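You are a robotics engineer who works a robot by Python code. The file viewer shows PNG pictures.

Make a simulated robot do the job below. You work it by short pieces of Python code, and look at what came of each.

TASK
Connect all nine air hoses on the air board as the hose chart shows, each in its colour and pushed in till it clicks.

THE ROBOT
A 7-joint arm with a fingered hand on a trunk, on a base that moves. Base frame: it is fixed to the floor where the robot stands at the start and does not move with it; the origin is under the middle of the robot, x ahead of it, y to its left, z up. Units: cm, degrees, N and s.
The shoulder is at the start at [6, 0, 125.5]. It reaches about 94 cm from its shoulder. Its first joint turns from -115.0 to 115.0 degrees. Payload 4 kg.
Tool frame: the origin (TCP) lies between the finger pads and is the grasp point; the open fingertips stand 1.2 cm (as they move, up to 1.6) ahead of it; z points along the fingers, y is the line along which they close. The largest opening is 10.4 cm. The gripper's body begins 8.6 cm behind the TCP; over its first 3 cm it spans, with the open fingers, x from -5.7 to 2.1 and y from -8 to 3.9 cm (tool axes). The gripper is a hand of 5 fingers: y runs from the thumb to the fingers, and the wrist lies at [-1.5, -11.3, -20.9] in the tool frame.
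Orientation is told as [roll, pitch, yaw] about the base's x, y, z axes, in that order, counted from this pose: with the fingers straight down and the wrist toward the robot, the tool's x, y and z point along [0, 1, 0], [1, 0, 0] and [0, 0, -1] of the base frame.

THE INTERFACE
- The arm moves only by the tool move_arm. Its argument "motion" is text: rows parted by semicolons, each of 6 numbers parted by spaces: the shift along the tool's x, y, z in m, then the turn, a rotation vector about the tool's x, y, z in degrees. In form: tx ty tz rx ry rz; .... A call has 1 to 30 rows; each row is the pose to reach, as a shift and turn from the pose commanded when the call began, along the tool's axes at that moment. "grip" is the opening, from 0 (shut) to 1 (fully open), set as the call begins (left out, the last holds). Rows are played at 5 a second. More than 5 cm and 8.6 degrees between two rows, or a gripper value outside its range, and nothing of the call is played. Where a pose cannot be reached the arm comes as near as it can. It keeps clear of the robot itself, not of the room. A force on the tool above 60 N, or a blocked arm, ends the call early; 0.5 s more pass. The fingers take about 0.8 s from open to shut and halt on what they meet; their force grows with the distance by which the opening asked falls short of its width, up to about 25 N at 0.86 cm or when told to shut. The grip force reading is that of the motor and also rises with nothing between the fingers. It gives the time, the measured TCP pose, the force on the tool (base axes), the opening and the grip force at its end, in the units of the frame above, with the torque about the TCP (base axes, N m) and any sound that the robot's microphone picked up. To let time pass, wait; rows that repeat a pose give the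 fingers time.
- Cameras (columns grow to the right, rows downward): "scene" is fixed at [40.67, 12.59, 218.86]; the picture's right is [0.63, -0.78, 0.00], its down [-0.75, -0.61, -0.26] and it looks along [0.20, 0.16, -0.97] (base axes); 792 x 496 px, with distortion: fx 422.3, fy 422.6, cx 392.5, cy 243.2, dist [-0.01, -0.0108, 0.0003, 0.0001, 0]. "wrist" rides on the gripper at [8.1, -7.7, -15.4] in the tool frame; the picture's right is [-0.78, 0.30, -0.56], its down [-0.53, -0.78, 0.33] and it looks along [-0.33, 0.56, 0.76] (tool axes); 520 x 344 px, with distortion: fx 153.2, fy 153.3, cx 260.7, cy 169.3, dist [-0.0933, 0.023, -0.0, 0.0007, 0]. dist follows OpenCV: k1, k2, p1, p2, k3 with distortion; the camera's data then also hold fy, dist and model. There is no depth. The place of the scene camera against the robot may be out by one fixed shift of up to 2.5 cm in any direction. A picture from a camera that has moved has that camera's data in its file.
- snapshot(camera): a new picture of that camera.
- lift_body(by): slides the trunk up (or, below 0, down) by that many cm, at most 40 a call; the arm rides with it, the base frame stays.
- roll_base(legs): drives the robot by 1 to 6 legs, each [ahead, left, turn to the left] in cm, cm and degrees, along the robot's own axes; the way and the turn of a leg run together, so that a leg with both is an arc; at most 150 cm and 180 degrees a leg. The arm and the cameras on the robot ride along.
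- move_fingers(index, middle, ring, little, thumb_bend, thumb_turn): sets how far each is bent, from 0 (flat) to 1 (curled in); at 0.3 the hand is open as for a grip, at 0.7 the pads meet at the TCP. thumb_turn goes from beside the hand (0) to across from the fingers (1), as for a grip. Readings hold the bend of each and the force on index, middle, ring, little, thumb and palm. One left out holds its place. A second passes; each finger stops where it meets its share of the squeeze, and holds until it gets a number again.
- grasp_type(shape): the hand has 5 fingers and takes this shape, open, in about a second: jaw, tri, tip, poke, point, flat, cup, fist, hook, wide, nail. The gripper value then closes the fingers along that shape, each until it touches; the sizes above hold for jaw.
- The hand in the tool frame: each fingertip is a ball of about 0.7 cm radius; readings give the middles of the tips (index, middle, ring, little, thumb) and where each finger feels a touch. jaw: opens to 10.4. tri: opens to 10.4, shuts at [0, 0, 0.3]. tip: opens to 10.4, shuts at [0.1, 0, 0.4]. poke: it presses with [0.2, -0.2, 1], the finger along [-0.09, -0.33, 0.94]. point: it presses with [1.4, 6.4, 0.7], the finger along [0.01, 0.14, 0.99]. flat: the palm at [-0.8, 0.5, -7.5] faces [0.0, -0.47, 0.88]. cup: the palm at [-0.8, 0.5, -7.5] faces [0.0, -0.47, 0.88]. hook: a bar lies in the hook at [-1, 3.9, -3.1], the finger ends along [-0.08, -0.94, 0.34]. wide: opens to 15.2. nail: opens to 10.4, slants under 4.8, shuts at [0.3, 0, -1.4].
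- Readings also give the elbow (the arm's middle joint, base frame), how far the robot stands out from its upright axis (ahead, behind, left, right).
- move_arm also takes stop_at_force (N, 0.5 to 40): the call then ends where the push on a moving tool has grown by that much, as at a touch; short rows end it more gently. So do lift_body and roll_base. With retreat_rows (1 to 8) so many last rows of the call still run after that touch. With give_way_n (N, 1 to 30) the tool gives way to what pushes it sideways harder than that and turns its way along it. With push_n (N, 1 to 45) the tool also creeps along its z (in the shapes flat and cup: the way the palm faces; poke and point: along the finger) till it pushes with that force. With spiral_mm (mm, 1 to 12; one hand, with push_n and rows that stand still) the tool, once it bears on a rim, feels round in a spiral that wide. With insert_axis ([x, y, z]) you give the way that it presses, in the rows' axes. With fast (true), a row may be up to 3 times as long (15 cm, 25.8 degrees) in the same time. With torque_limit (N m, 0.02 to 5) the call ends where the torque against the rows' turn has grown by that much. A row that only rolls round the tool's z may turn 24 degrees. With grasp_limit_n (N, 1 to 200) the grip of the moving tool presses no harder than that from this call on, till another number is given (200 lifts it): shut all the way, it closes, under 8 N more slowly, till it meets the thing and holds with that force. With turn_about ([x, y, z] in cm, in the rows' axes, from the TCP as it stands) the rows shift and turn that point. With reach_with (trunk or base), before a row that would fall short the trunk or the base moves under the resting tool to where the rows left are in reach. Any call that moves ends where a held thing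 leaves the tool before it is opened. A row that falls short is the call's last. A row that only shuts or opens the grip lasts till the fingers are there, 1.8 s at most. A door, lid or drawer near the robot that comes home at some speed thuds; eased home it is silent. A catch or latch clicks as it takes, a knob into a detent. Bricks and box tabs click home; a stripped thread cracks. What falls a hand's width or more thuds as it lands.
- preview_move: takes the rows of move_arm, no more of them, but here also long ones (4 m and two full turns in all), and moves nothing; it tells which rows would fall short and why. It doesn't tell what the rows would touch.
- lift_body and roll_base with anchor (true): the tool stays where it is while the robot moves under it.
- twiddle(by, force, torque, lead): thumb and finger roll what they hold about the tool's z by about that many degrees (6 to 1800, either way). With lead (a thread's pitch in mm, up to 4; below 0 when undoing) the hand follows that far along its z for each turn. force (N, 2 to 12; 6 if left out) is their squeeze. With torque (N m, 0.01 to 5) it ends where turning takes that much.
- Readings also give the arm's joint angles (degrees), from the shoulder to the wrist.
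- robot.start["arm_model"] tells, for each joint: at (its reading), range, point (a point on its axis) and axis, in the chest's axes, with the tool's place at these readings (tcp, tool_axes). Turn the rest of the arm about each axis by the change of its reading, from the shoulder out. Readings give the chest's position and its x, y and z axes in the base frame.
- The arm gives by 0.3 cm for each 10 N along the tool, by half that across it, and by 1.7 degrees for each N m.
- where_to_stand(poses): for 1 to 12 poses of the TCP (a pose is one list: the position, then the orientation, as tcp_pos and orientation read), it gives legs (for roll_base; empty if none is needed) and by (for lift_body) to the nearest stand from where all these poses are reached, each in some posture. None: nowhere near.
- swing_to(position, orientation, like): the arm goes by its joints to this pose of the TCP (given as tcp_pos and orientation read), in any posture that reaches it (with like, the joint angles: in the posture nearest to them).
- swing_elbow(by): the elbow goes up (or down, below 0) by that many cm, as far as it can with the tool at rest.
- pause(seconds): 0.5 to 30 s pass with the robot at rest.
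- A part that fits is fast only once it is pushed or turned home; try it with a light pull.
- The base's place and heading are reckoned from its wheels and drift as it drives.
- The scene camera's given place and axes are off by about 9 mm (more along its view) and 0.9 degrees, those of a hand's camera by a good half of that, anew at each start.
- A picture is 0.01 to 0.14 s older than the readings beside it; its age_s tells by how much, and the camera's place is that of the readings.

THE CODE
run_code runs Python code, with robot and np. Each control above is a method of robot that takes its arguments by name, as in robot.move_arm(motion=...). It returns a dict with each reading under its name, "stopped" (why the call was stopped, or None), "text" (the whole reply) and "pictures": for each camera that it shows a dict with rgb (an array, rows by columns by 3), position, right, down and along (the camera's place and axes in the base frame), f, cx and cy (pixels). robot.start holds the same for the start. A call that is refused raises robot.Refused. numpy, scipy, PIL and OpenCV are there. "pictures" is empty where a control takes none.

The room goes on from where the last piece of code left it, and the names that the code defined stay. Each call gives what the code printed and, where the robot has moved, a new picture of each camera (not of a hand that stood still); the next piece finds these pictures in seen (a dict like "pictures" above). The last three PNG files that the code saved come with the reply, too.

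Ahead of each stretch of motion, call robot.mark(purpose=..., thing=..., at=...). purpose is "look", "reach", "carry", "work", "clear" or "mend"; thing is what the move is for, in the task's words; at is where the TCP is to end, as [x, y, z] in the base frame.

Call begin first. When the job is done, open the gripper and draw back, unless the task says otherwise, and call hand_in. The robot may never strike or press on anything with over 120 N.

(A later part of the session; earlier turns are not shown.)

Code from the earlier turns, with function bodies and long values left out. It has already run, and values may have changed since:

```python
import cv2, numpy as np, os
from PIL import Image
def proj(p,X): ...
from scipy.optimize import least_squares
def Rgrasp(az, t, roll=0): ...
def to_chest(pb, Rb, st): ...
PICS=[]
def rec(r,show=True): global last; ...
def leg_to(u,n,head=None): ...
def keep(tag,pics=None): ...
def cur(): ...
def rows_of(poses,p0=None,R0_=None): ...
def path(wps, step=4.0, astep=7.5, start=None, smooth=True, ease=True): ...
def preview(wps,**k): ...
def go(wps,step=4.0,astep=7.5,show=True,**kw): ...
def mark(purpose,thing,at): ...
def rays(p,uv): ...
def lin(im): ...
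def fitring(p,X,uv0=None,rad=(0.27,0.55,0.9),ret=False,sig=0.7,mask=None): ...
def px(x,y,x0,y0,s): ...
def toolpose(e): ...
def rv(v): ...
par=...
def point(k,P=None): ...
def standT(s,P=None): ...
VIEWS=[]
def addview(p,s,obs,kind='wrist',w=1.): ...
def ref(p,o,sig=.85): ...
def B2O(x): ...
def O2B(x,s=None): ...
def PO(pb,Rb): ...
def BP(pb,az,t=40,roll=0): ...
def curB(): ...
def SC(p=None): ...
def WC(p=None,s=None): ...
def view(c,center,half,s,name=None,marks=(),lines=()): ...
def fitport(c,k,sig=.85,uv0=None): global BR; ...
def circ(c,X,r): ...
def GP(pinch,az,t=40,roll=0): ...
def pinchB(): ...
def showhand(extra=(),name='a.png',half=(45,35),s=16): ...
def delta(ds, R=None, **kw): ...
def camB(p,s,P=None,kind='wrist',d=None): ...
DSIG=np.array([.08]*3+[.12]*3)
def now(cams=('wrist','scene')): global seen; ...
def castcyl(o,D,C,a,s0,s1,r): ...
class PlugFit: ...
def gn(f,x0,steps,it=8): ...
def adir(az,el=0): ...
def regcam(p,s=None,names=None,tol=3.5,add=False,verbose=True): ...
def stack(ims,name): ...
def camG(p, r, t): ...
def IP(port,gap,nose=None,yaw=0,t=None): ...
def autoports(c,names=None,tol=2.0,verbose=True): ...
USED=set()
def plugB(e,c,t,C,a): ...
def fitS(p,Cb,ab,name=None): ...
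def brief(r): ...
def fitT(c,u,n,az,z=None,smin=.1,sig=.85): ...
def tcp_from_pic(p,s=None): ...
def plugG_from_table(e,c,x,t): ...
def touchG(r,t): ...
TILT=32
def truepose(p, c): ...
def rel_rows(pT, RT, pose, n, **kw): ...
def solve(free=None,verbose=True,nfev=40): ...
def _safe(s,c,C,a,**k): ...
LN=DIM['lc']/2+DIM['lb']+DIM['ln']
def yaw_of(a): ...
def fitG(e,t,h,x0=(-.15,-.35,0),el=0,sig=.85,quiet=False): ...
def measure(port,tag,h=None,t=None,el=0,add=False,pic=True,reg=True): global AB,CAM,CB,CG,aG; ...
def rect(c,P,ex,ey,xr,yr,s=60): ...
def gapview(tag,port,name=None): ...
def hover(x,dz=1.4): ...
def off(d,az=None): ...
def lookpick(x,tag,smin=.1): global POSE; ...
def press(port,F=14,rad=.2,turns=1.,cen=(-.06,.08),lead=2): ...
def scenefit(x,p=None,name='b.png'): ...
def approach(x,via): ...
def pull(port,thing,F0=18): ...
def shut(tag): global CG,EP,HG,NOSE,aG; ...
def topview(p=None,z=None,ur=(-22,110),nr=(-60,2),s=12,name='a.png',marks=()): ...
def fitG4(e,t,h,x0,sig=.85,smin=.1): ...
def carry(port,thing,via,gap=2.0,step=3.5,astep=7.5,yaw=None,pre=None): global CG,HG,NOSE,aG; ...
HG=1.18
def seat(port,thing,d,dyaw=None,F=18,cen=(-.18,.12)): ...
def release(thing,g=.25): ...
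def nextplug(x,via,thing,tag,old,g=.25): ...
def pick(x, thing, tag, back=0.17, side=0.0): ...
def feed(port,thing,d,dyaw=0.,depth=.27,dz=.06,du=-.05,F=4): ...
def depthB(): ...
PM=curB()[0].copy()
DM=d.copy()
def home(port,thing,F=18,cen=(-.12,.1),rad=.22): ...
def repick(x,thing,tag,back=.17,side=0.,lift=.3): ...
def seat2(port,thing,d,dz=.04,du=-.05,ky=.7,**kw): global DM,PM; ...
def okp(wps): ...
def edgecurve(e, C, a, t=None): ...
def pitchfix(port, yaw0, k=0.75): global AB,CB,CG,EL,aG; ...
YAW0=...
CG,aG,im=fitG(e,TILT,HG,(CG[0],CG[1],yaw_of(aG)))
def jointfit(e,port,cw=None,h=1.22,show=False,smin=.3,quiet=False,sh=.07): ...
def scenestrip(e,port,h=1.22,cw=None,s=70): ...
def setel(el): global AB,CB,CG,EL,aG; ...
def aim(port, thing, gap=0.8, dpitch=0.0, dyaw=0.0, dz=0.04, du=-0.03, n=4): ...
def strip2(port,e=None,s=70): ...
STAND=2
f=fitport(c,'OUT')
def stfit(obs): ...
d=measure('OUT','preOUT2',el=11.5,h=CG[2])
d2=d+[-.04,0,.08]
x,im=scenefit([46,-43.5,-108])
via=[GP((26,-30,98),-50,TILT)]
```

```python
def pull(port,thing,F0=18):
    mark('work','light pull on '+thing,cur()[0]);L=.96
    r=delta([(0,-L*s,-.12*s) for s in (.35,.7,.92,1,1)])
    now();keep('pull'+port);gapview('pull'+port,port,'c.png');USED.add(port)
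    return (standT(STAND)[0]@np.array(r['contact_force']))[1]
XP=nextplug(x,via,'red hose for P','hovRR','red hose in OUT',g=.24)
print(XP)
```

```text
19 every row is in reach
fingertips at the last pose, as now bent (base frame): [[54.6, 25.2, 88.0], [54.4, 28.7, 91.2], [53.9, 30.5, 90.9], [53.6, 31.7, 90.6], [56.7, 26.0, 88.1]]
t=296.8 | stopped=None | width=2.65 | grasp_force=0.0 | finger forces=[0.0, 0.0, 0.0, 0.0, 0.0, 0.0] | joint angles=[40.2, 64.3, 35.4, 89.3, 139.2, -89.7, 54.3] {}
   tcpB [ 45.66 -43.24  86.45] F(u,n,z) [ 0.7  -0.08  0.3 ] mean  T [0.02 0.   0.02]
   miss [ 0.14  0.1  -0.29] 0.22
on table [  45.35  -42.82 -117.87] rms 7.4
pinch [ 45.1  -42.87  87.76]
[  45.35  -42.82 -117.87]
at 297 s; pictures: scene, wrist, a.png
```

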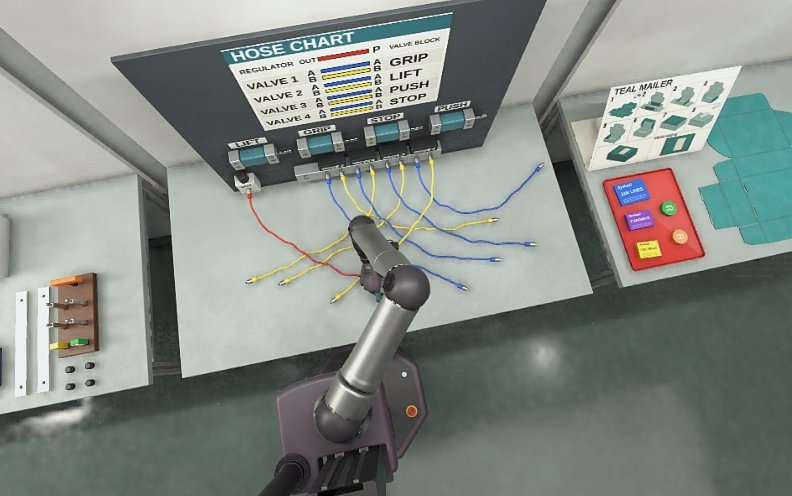

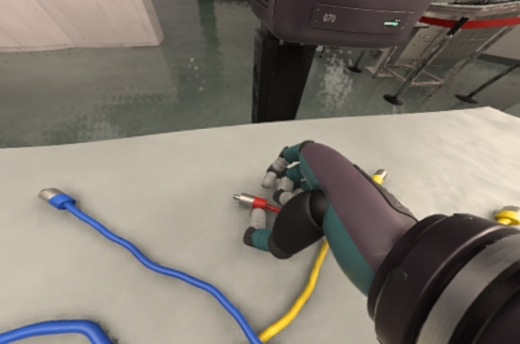

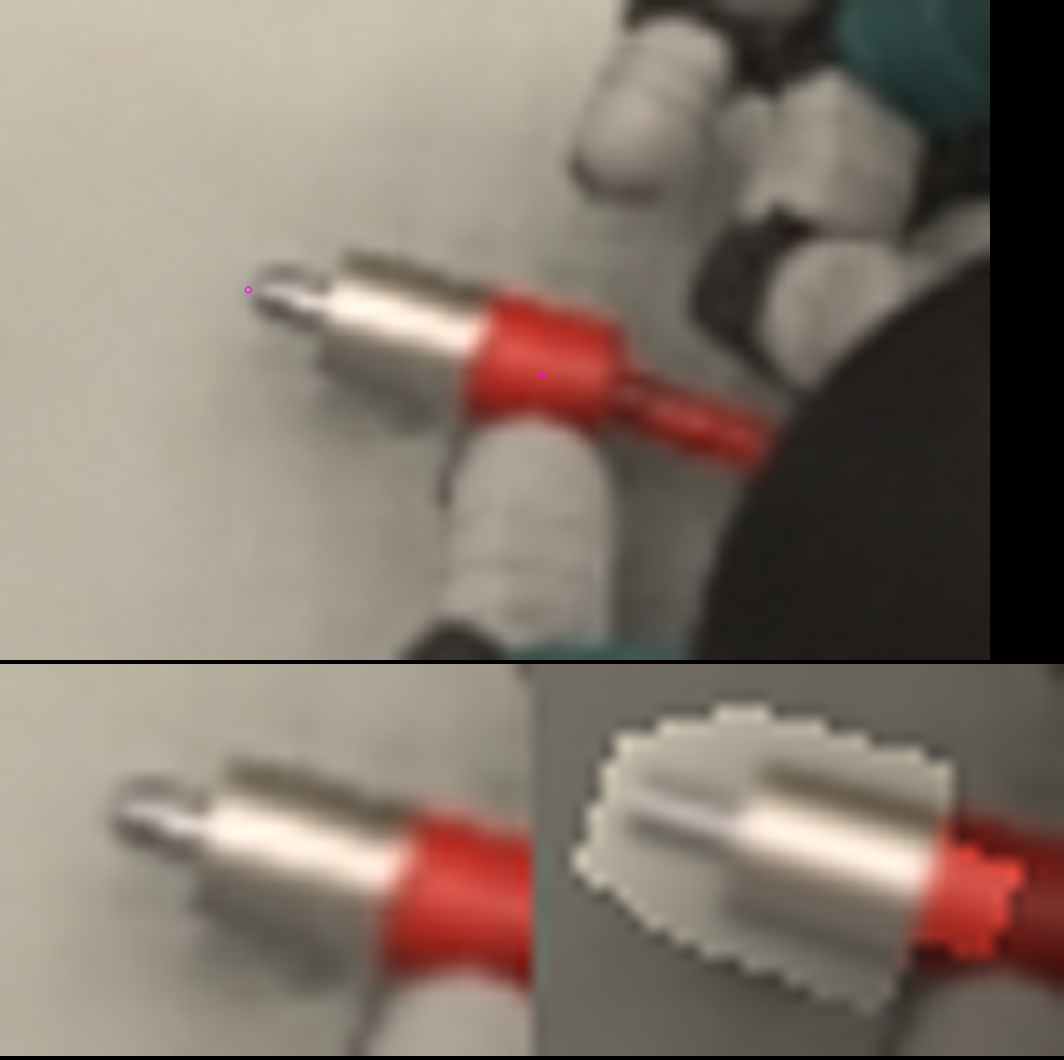

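```python
def firm(tag):
    global CG,aG,YAW0,HG
    r=delta([(0,0,0)]*2,push_n=3,axis=(0,0,-1),grip=0.0,grasp_limit_n=200)
    now();e=keep(tag);CG,aG,im=fitG(e,TILT,HG,(CG[0],CG[1],yaw_of(aG)));YAW0=yaw_of(aG);print(touchG(r,TILT));return r
if pick(XP,'red hose for P','gripRR'):
    firm('firmRR')
    d=carry('P','red hose for P',[BP((44,-33,96.5),-70,TILT),BP((34,-21,98),-15,TILT),BP((26.5,-16,94.5),0,TILT)])
    print(d)
    Image.fromarray(np.hstack([strip2('P',s=110),scenestrip(PICS[-1],'P',h=CG[2],cw=CAM,s=110)[:770]])).save('c.png')
```

```text
corr [ 0.12  0.13 -0.99 -0.08 -0.01  1.72]
t=298.3 | stopped=None | width=2.54 | grasp_force=0.0 | finger forces=[3.9, 0.1, 0.0, 0.0, 2.3, 0.0] | joint angles=[39.3, 65.6, 34.9, 88.9, 137.9, -89.1, 53.8] {'touch': [[-0.32, 2.06, -0.79], None, None, None, [-0.19, -2.37, -0.67]]}
   tcpB [ 45.47 -43.18  85.43] F(u,n,z) [ 0.61 -0.92  7.6 ] mean [ 0.32 -0.45  6.77] T [0.01 0.02 0.03]
t=299.6 | stopped=None | width=0.88 | grasp_force=7.4 | finger forces=[6.9, 0.0, 0.2, 0.0, 7.7, 0.0] | joint angles=[39.3, 65.7, 34.8, 88.8, 137.9, -89.0, 53.8] {'touch': [[0.28, 0.56, -1.33], None, None, None, [0.24, -1.0, -1.34]]}
   tcpB [ 45.65 -43.13  85.46] F(u,n,z) [ 0.05 -1.5   2.9 ] mean [0.01 0.23 3.54] T [0.03 0.06 0.01]
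touchG [-0.22 -0.49  1.27] [0.4, 1.0, -1.4] [0.31, -1.41, -1.57]
h 1.1400000000000148 1.1899616085347384
in hand C [-0.19 -0.17  1.19] yaw 0.2 nose [-0.2   3.06  1.19] rms 7.9
t=300.6 | stopped=None | width=0.62 | grasp_force=24.9 | finger forces=[25.5, 0.0, 0.0, 0.1, 23.5, 0.0] | joint angles=[39.3, 65.7, 34.8, 88.8, 137.9, -89.1, 53.9] {'touch': [[0.54, 0.59, -0.99], None, None, None, [0.54, -0.9, -1.16]]}
   tcpB [ 45.59 -43.13  85.48] F(u,n,z) [-0.75  0.29  6.8 ] mean [-0.17  0.3   3.75] T [ 0.02  0.04 -0.02]
in hand C [-0.27 -0.13  1.19] yaw 1.3 nose [-0.34  3.1   1.19] rms 7.9
[-0.16 -0.11  1.2 ]
20 every row is in reach
fingertips at the last pose, as now bent (base frame): [[62.5, 63.0, 93.9], [59.4, 61.1, 97.1], [58.1, 59.8, 96.8], [57.2, 58.9, 96.6], [60.7, 64.2, 94.0]]
t=305.9 | stopped=None | width=0.5 | grasp_force=10.7 | finger forces=[11.4, 0.0, 0.0, 0.1, 11.1, 0.1] | joint angles=[12.5, 64.2, 43.5, 79.2, 81.7, -72.6, -13.2] {'touch': [[0.52, 0.58, -1.08], None, None, None, [0.43, -0.89, -1.02]]}
   tcpB [26.06 -9.81 92.65] F(u,n,z) [-0.05  0.86 -0.5 ] mean  T [ 0.02  0.02 -0.02]
   miss [ 0.01 -0.11 -0.06] 0.26
touchG [-0.16 -0.15  1.14]
P [-0.07 -1.3 ] 6.0 ok; 
   reg d [-0.1  -0.04 -0.06 -0.04  0.07  0.01] rms 0.01 1
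in hand C [-0.3  -0.05  1.17] yaw -0.7 nose [-0.26  3.18  1.17] rms 9.3
nose [25.55 -6.66 93.81] yaw -1.2 pitch -0.0 port-nose [0.32 2.06 0.09]
[0.32 2.06 0.09]
at 306 s; pictures: scene, wrist, b.png, a.png, c.png
```

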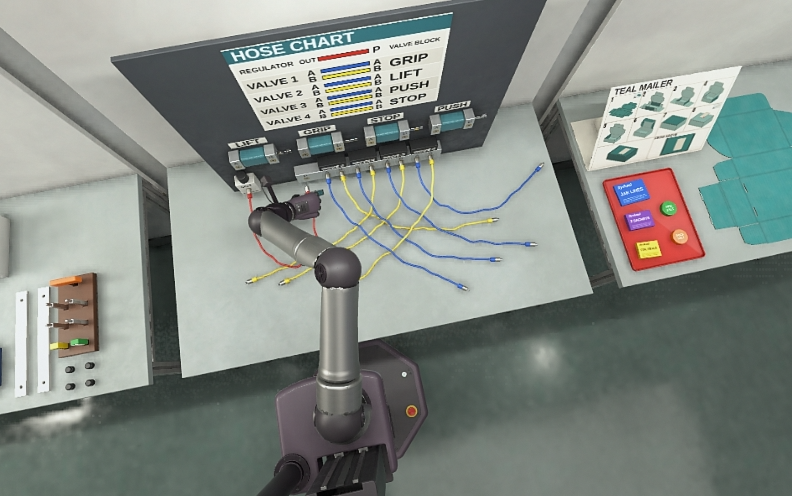

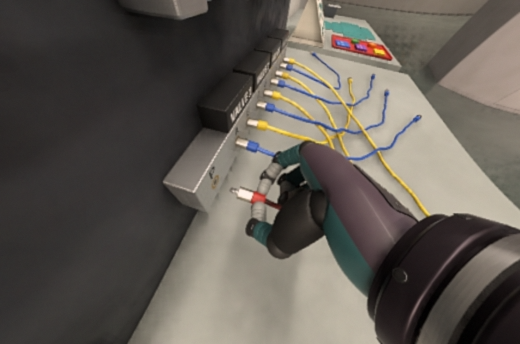

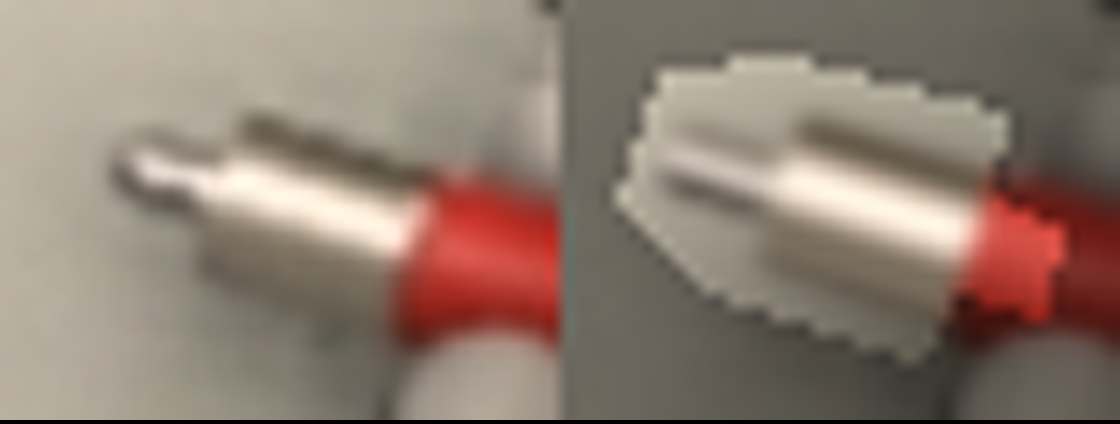

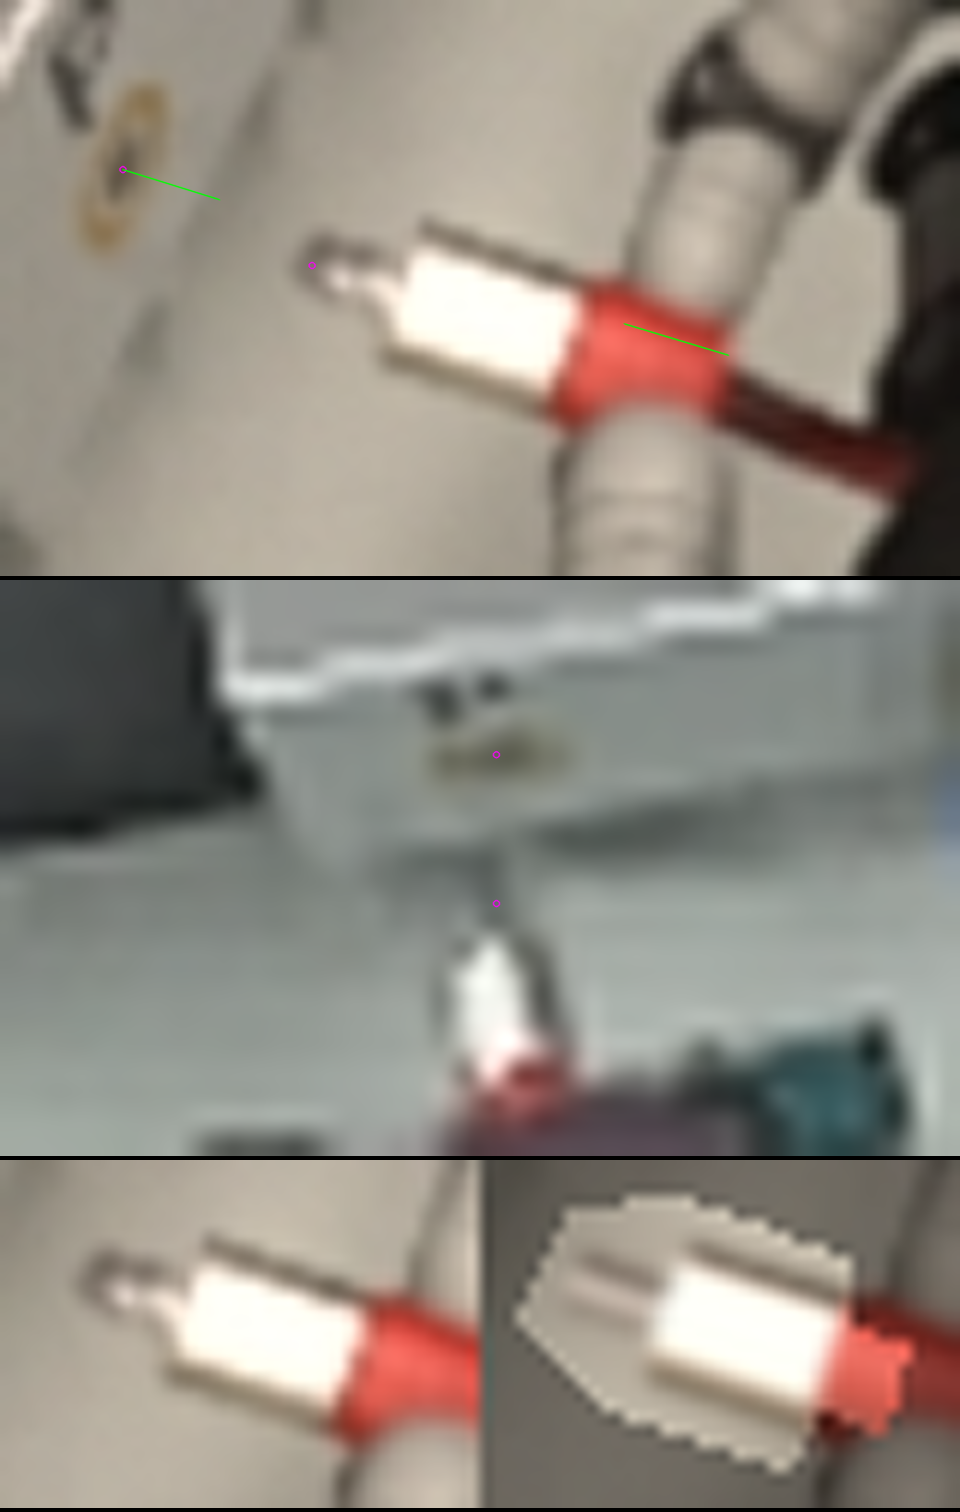

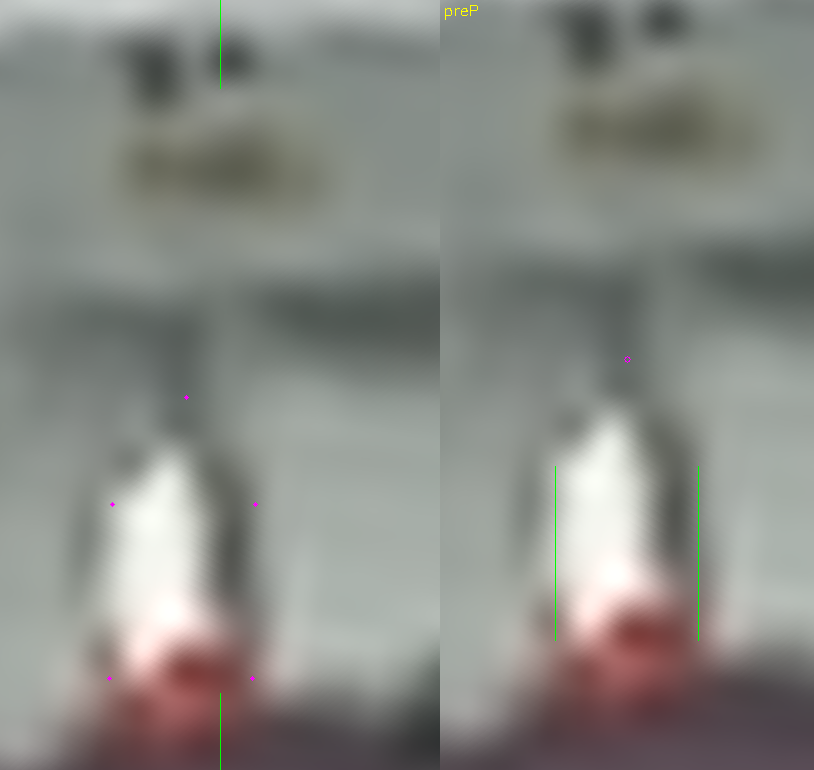

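```python
d=pitchfix('P',YAW0)
print(seat2('P','red hose for P',d,dz=.05,cen=(-.12,.08+LN*np.sin(np.radians(EL))*.8)))
topview(name='b.png');
```

```text
in hand C [-0.3  -0.02  1.17] yaw 0.6 nose [-0.33  3.2   1.35] rms 9.0
el 3.2 yaw 0.2 d [ 0.4   2.04 -0.1 ]
t=308.3 | stopped=stopped in row 6: the force on the tool changed by as much as was aske | width=0.53 | grasp_force=12.6 | finger forces=[11.5, 0.0, 0.1, 0.0, 12.0, 0.0] | joint angles=[11.5, 66.4, 43.1, 73.5, 82.0, -72.0, -16.8] {'touch': [[0.33, 0.51, -1.05], None, None, None, [0.46, -0.89, -1.03]]}
   tcpB [26.45 -7.47 92.46] F(u,n,z) [-0.64  0.64 -0.7 ] mean  T [-0.01  0.03  0.04]
depth 0.3 Fn -0.6 net 0.3
t=310.7 | stopped=None | width=0.52 | grasp_force=25.3 | finger forces=[23.2, 0.0, 0.1, 0.0, 22.9, 0.0] | joint angles=[10.6, 67.4, 43.0, 70.2, 82.5, -72.1, -18.9] {'touch': [[0.37, 0.52, -0.95], None, None, None, [0.27, -0.82, -1.05]], 'heard': 'snap'}
   tcpB [26.39 -6.34 92.85] F(u,n,z) [ -0.53 -12.25  -0.2 ] mean  T [ 0.13 -0.03  0.01]
[0.36, 0.84, -1.32] [0.1, -1.32, -1.56]
t=311.9 | stopped=None | width=0.48 | grasp_force=24.7 | finger forces=[21.1, 0.1, 0.0, 0.0, 21.4, 0.0] | joint angles=[10.9, 66.9, 43.0, 71.6, 82.3, -72.1, -18.0] {'touch': [[0.43, 0.39, -0.92], None, None, None, [0.5, -0.86, -1.07]]}
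   tcpB [26.28 -6.69 92.63] F(u,n,z) [0.12 4.47 0.5 ] mean  T [-0.07 -0.07  0.06]
PULL 4.467079357146681
True
at 312 s; pictures: scene, wrist, a.png, c.png, b.png
```

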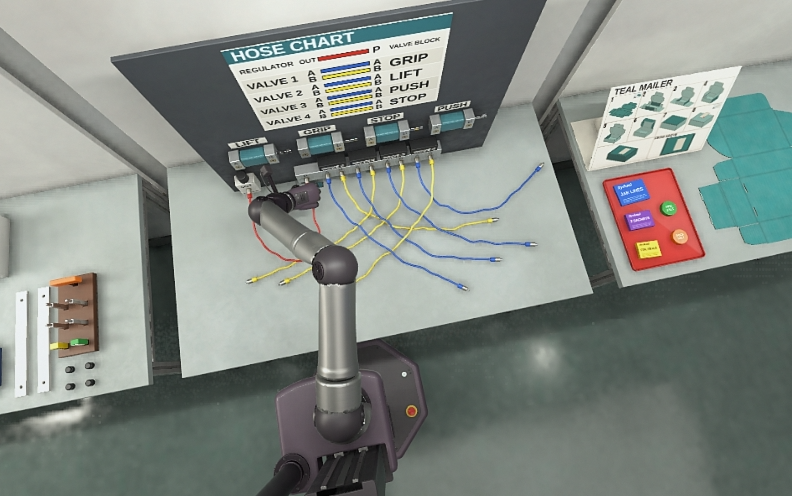

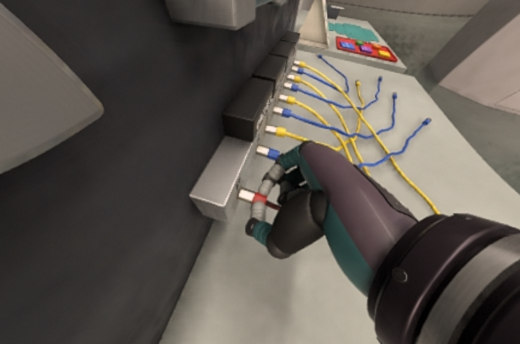

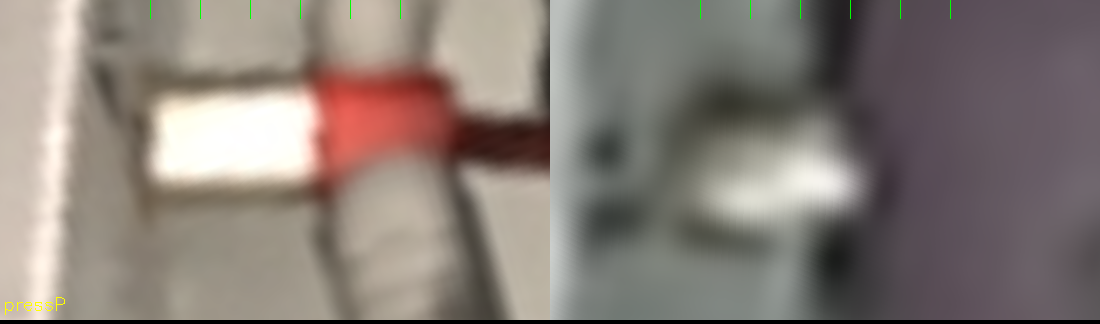

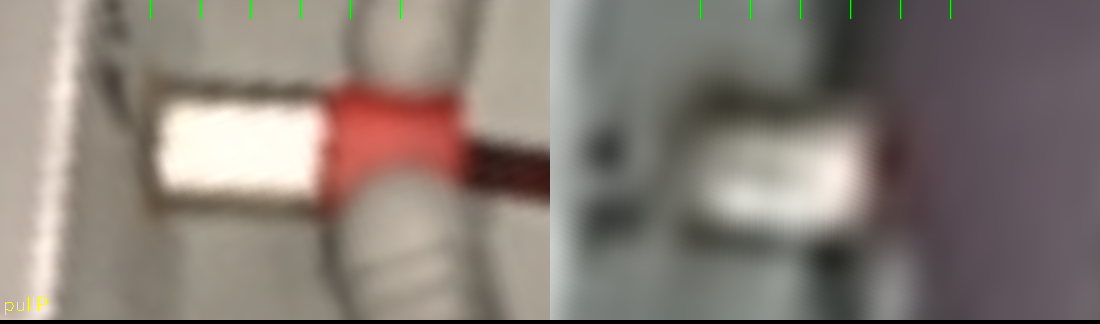

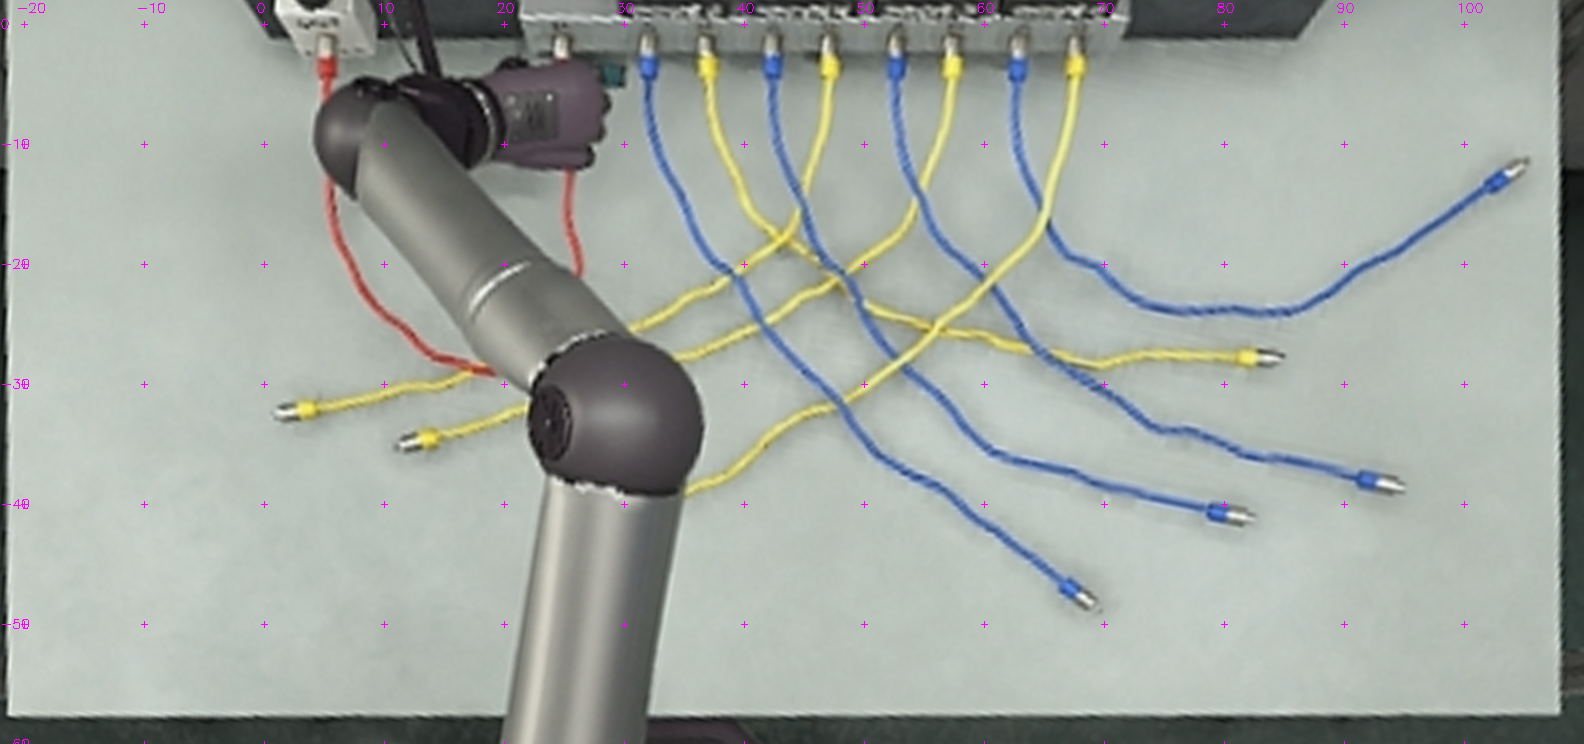

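```python
x,im=scenefit([67.3,-47.1,-124]);print(x)
via=[GP((47,-33,98),-62,TILT)]
XP=nextplug(x,via,'blue hose from 1A for GRIP A','hovB4R','red hose in P',g=.24)
print(XP)
```

```text
scene fit [  66.96  -47.07 -125.78] rms 10.3
[  66.96  -47.07 -125.78]
20 every row is in reach
fingertips at the last pose, as now bent (base frame): [[68.9, 8.6, 87.8], [69.2, 12.1, 91.1], [68.8, 13.9, 90.8], [68.5, 15.2, 90.6], [71.0, 9.2, 88.0]]
t=318.2 | stopped=None | width=2.51 | grasp_force=0.0 | finger forces=[0.0, 0.1, 0.1, 0.0, 0.0, 0.1] | joint angles=[55.6, 68.9, 27.2, 69.9, 131.1, -94.3, 30.8] {}
   tcpB [ 67.18 -47.61  86.36] F(u,n,z) [ 0.06  0.56 -0.3 ] mean  T [ 0.    0.   -0.02]
   miss [ 0.   -0.11 -0.38] 0.39
on table [  67.15  -46.91 -127.34] rms 7.1
pinch [ 66.63 -47.15  87.65]
[  67.15  -46.91 -127.34]
at 318 s; pictures: scene, wrist, a.png
```

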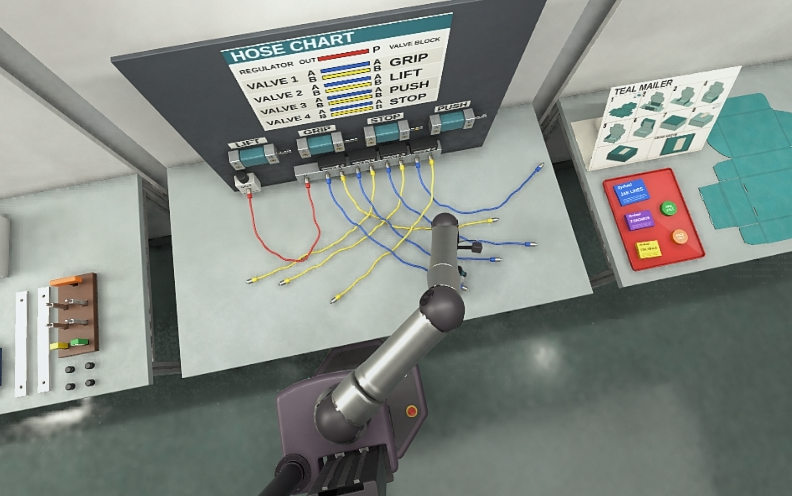

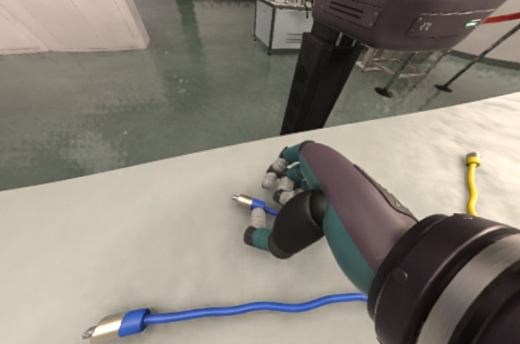

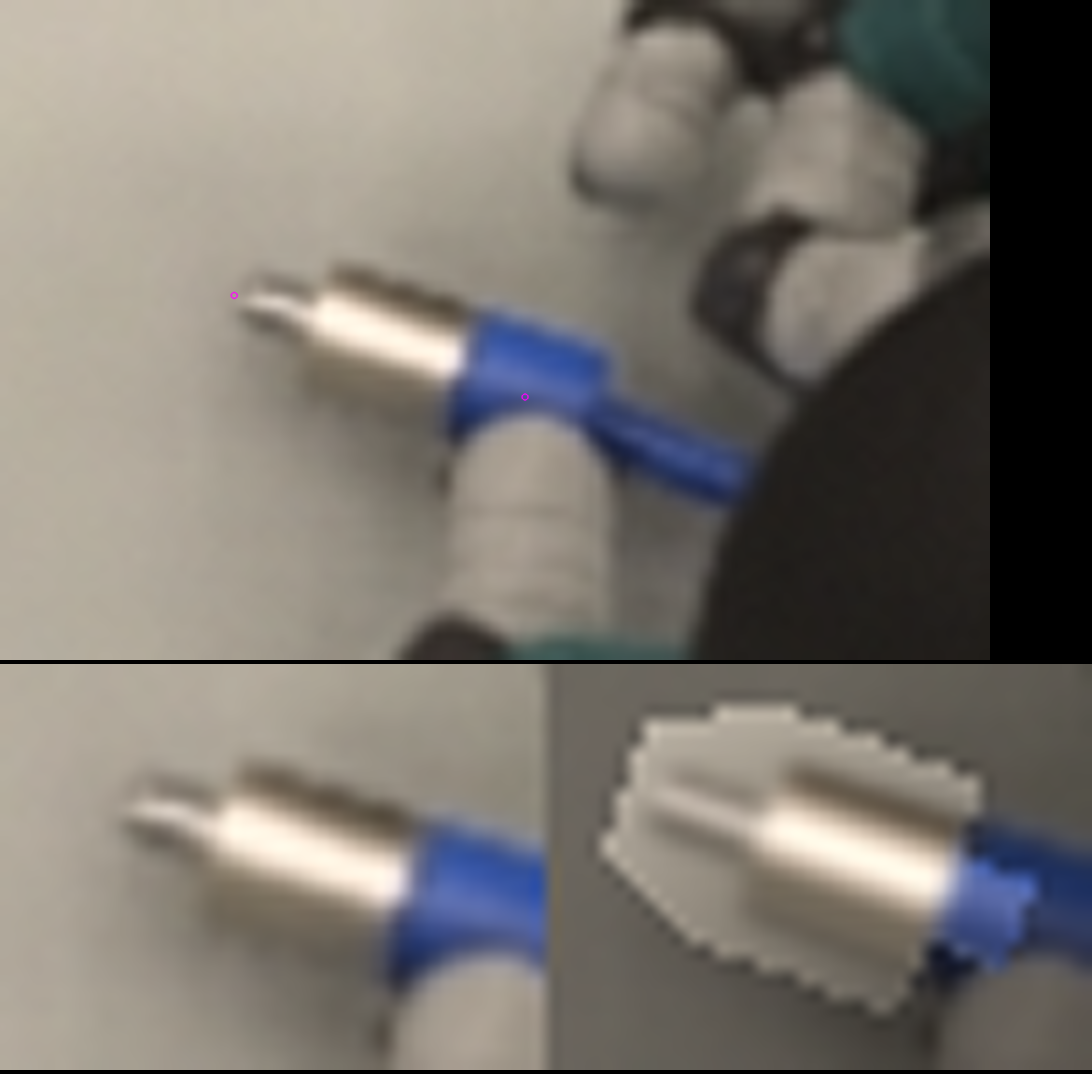

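```python
def IP2(port,gap,t,el,yaw=0):
    R=Rgrasp(yaw,t);nose=R@Rgrasp(0,TILT).T@(np.array([-.2,CG[1],1.2])+LN*adir(0,el))
    return PO(point(port)+[0,-gap,0]-nose,R)
def carry2(port,thing,via,t=26,el=7,gap=2.4,step=3.5,astep=7.5,pre=None,**kw):
    global HG
    T=IP2(port,gap,t,el)
    wps=(pre if pre is not None else [off((0,0,3))])+via+[IP2(port,gap+3.5,t+1,el),T]
    pr=preview(wps,step=step,astep=astep)
    if 'every row is in reach' not in pr['text']: return None
    mark('carry',thing,T[0]);r=go(wps,step=step,astep=astep,**kw)
    if r.get('touch') and r['touch'][0] is not None and r['touch'][4] is not None:
        tg=touchG(r,TILT);print('touchG',tg);HG=.5*(HG+.03)+.5*(tg[2]-.03)
    d=measure(port,'pre'+port,add=True)
    print('apparent turn since grip',round(yaw_of(aG)-YAW0,1))
    return d
def strips(port,els,name='c.png'):
    ims=[]
    for el in els:
        setel(el);im=strip2(port,s=90);cv2.putText(im,'el %g'%el,(3,15),0,.5,(255,255,0),1);ims.append(im)
    Image.fromarray(np.hstack(ims)).save(name)
if pick(XP,'blue hose from 1A for GRIP A','gripB4R'):
    firm('firmB4R')
    d=carry2('GA','blue hose from 1A for GRIP A',[BP((60,-38,99),-90,TILT),BP((45,-27,107),-42,TILT),BP((32,-18,109),-6,29)])
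    if d is not None: strips('GA',(0,6,12))
```

```text
corr [ 0.38  0.34 -0.87 -0.08 -0.29 -1.39]
t=319.5 | stopped=None | width=2.52 | grasp_force=0.0 | finger forces=[1.9, 0.0, 0.1, 0.1, 2.6, 0.0] | joint angles=[55.1, 71.2, 26.8, 66.8, 131.5, -94.9, 31.1] {'touch': [[-0.34, 2.29, -0.82], None, None, None, [-0.18, -2.2, -0.81]]}
   tcpB [ 67.43 -47.21  85.52] F(u,n,z) [-0.03 -0.92  5.4 ] mean [0.51 0.15 6.47] T [0.01 0.06 0.04]
t=320.8 | stopped=None | width=0.88 | grasp_force=6.0 | finger forces=[6.6, 0.0, 0.1, 0.0, 6.2, 0.0] | joint angles=[55.2, 71.1, 26.8, 67.0, 131.6, -94.8, 31.1] {'touch': [[0.34, 0.64, -1.23], None, None, None, [0.16, -0.94, -1.45]]}
   tcpB [ 67.4  -47.17  85.51] F(u,n,z) [-0.45  0.4   3.6 ] mean [0.11 0.01 2.67] T [ 0.08  0.01 -0.01]
touchG [-0.15 -0.5   1.27] [0.39, 0.96, -1.36] [0.32, -1.45, -1.47]
h 1.0900000000000034 1.1644321324539577
in hand C [-0.18 -0.16  1.16] yaw 1.7 nose [-0.28  3.07  1.16] rms 9.7
t=321.8 | stopped=None | width=0.71 | grasp_force=24.9 | finger forces=[23.8, 0.0, 0.0, 0.0, 22.5, 0.0] | joint angles=[55.1, 71.2, 26.8, 66.9, 131.6, -94.9, 31.1] {'touch': [[0.44, 0.65, -1.12], None, None, None, [0.37, -0.84, -1.17]]}
   tcpB [ 67.41 -47.17  85.52] F(u,n,z) [ 0.38 -0.47  2.2 ] mean [ 0.33 -0.21  2.47] T [-0.02  0.02 -0.01]
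in hand C [-0.19 -0.17  1.16] yaw 1.8 nose [-0.29  3.06  1.16] rms 8.3
[-0.09 -0.26  1.19]
21 every row is in reach
fingertips at the last pose, as now bent (base frame): [[64.1, 61.0, 109.2], [61.4, 59.3, 112.6], [59.9, 58.1, 112.5], [59.2, 57.2, 112.5], [62.3, 62.2, 109.2]]
t=327.2 | stopped=None | width=0.65 | grasp_force=11.2 | finger forces=[10.6, 0.0, 0.0, 0.1, 10.0, 0.0] | joint angles=[18.6, 50.4, 51.8, 75.2, 95.4, -80.4, -35.7] {'touch': [[0.51, 0.54, -1.31], None, None, None, [0.38, -0.82, -1.26]]}
   tcpB [ 28.47 -10.4  107.92] F(u,n,z) [ 0.28 -0.67 -0.8 ] mean  T [0.   0.01 0.  ]
   miss [-0.28 -0.2  -0.2 ] 0.5
touchG [-0.14 -0.3   1.33]
LB [0.74 1.09] 5.5 ok; GA [0.58 0.28] 4.7 ok; GB [-0.26  0.47] 18.8 REJ; SA [2.   5.51] 21.4 REJ; SB [ 1.94 -0.44] 5.6 REJ; PA [-0.02  1.93] 12.1 REJ; PB [0.05 0.01] 10.6 REJ; 
   reg d [ 0.04  0.1  -0.06  0.04  0.02 -0.09] rms 0.03 2
in hand C [-0.25 -0.12  1.24] yaw 0.5 nose [-0.27  3.11  1.24] rms 17.8
nose [ 28.2   -7.26 108.63] yaw 0.3 pitch -5.6 port-nose [0.35 2.64 0.75]
apparent turn since grip -1.3
in hand C [-0.25 -0.12  1.24] yaw 0.5 nose [-0.27  3.11  1.24] rms 17.8
yaw 0.3 pitch -5.6 nose [ 28.2   -7.26 108.63]
in hand C [-0.24 -0.06  1.24] yaw 3.5 nose [-0.44  3.14  1.58] rms 19.5
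yaw 3.3 pitch 0.4 nose [ 28.03  -7.19 108.97]
in hand C [-0.23  0.01  1.24] yaw 6.9 nose [-0.62  3.14  1.92] rms 20.0
yaw 6.7 pitch 6.4 nose [ 27.86  -7.16 109.3 ]
at 327 s; pictures: scene, wrist, b.png, a.png, c.png
```

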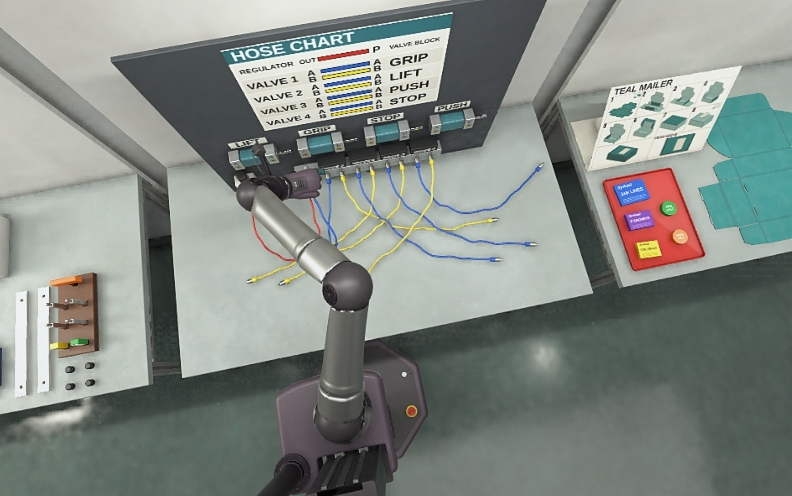

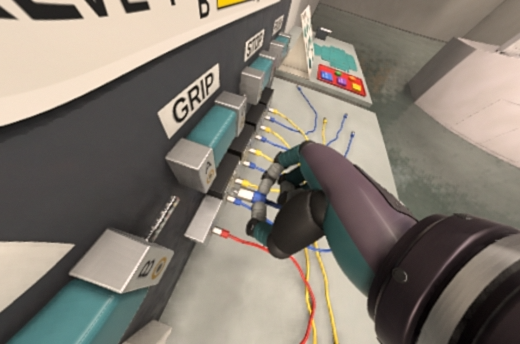

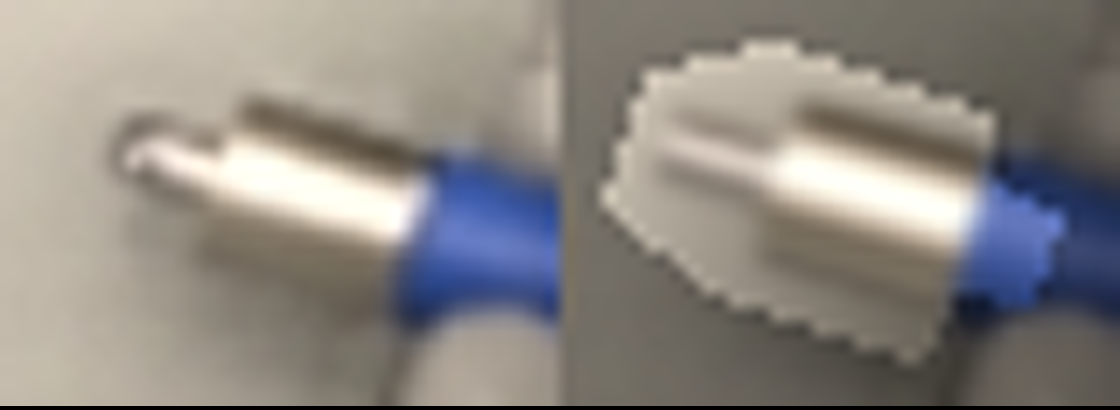

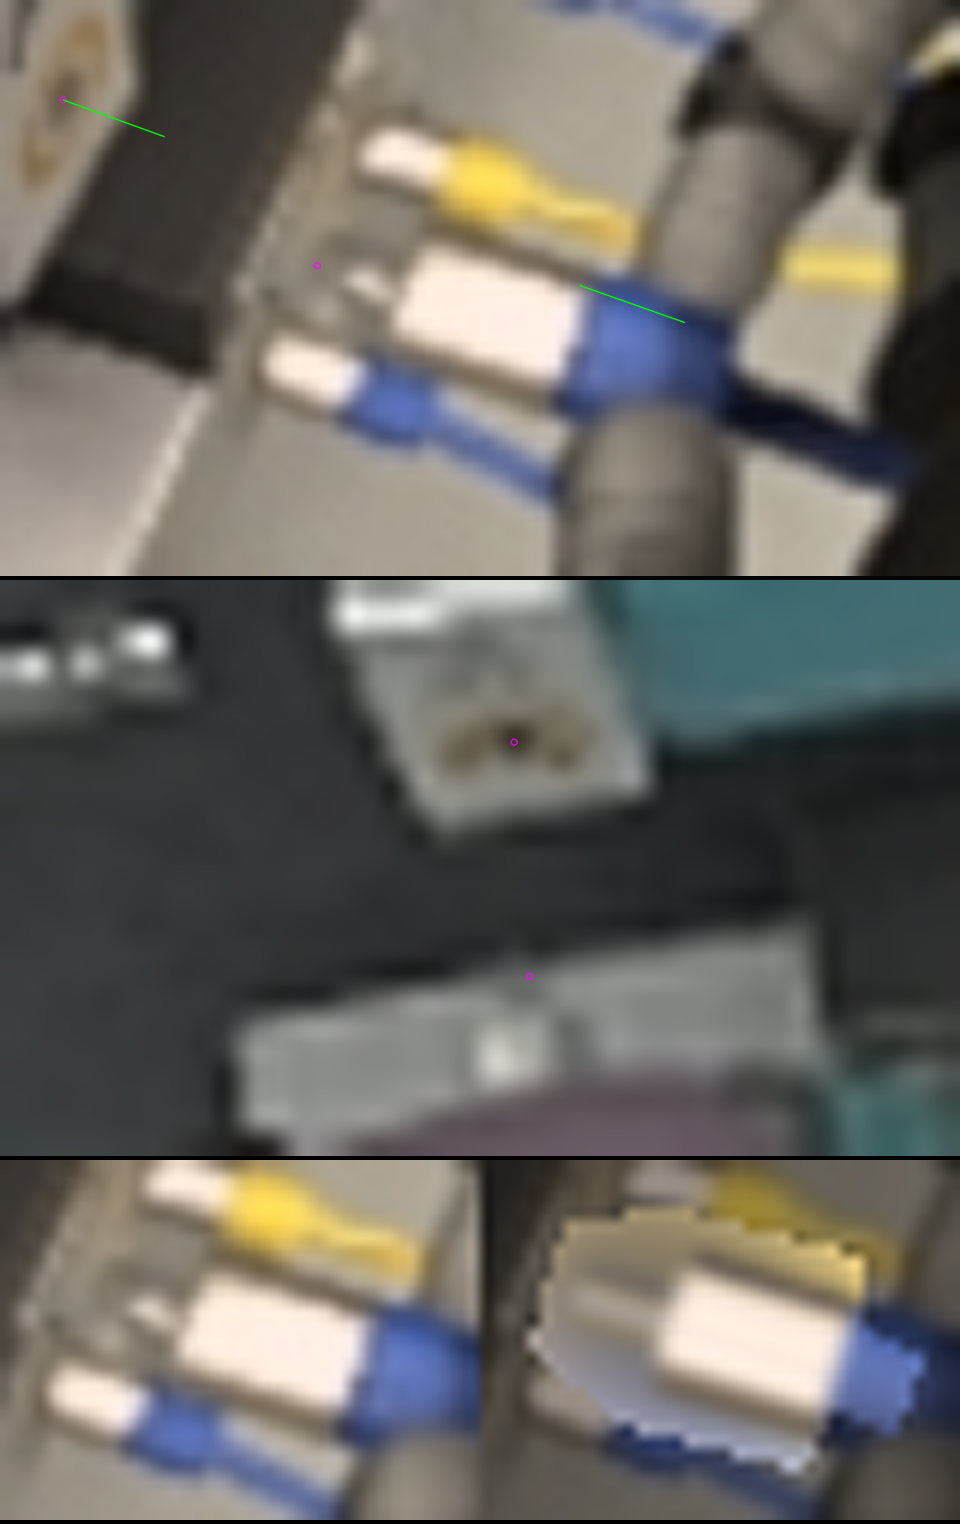

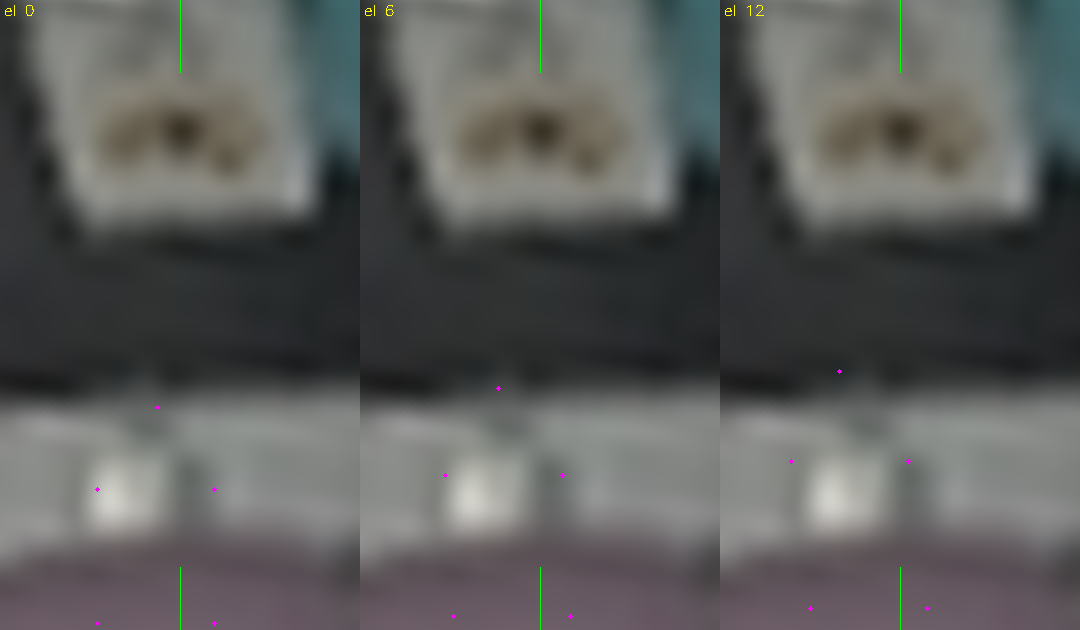

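```python
def feed(port,thing,d,dyaw=0.,depth=.27,dz=.06,du=-.05,F=4,dpitch=0.):
    pB,RB=curB();nose=RB@Rgrasp(0,TILT).T@(CG+LN*aG);w=np.array([dpitch,0,dyaw]);sh=nose-rv(w)@nose
    L=d[1]+depth;n=max(3,int(np.ceil(L/.45)));ds=[]
    for s in 1-(1-np.arange(1,n+1)/n)**1.35:
        k=min(1,s*1.8);ds.append(np.r_[np.array([(d[0]+du)*k,L*s,(d[2]+dz)*k])+sh*k,w*k])
    mark('work',thing,B2O(pB+[d[0],d[1]+.97,d[2]]))
    return delta(ds,stop_at_force=F)
def seat3(port,thing,el,dz=.05,du=-.05,ky=.7,kp=1.,**kw):
    global PM,DM
    setel(el);d=point(port)-(CB+LN*AB);pit=np.degrees(np.arcsin(AB[2]))
    tnow=np.degrees(np.arctan2(curB()[1][1,2],-curB()[1][2,2]));dp=float(np.clip(-kp*pit,21.5-tnow,33-tnow))
    print('d',d,'tilt',round(tnow,1),'dpitch',round(dp,1))
    def nosen(): pB,RB=curB();return (pB+RB@Rgrasp(0,TILT).T@(CG+LN*aG))[1]
    n0=nosen();PM=curB()[0].copy();DM=d.copy()
    r=feed(port,thing,d,dyaw=-ky*yaw_of(AB),dz=dz,du=du,depth=.3,dpitch=dp)
    Fn=-(standT(STAND)[0]@np.array(r['contact_force']))[1]
    dep=nosen()-n0-d[1];print('depth',round(dep,2),'Fn',round(Fn,1),'net',round(dep-.03*max(Fn,0),2))
    if dep-.03*max(Fn,0)<.14:
        now();keep('fed'+port);gapview('fed'+port,port,'a.png');print('CHECK entry');return False
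    return home(port,thing,cen=(-.12,.08+LN*np.sin(np.radians(pit+dp))*.8),**kw)
print(seat3('GA','blue hose from 1A for GRIP A',2.5))
```

```text
in hand C [-0.24 -0.1   1.24] yaw 1.7 nose [-0.33  3.13  1.39] rms 18.9
yaw 1.5 pitch -3.1 nose [ 28.14  -7.23 108.77]
d [0.41 2.61 0.61] tilt 26.4 dpitch 3.1
t=329.3 | stopped=None | width=0.65 | grasp_force=12.2 | finger forces=[13.2, 0.0, 0.0, 0.1, 12.9, 0.0] | joint angles=[16.4, 52.9, 50.4, 69.4, 93.3, -79.5, -36.3] {'touch': [[0.46, 0.45, -1.09], None, None, None, [0.38, -0.83, -1.27]]}
   tcpB [ 28.85  -7.43 108.34] F(u,n,z) [-0.21 -1.97 -0.3 ] mean  T [ 0.02 -0.05  0.01]
depth 0.3 Fn 2.0 net 0.25
t=332.1 | stopped=None | width=0.65 | grasp_force=25.4 | finger forces=[23.8, 0.0, 0.0, 0.0, 21.8, 0.0] | joint angles=[15.1, 54.5, 49.9, 66.0, 93.1, -79.8, -37.8] {'touch': [[0.57, 0.51, -1.06], None, None, None, [0.41, -0.81, -1.21]], 'heard': 'snap'}
   tcpB [ 28.8   -6.57 108.41] F(u,n,z) [  2.61 -12.8   -1.5 ] mean  T [ 0.16  0.   -0.06]
[0.26, 1.06, -1.32] [0.24, -1.33, -1.49]
t=333.4 | stopped=None | width=0.5 | grasp_force=24.7 | finger forces=[22.8, 0.0, 0.0, 0.0, 21.0, 0.1] | joint angles=[15.7, 53.5, 50.1, 68.0, 93.2, -79.6, -36.9] {'touch': [[0.48, 0.53, -1.07], None, None, None, [0.43, -0.81, -1.15]]}
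   tcpB [ 28.75  -6.82 108.11] F(u,n,z) [ 1.02  7.5  -0.7 ] mean  T [-0.08 -0.03 -0.01]
PULL 7.500327771508799
True
at 333 s; pictures: scene, wrist, a.png, c.png
```

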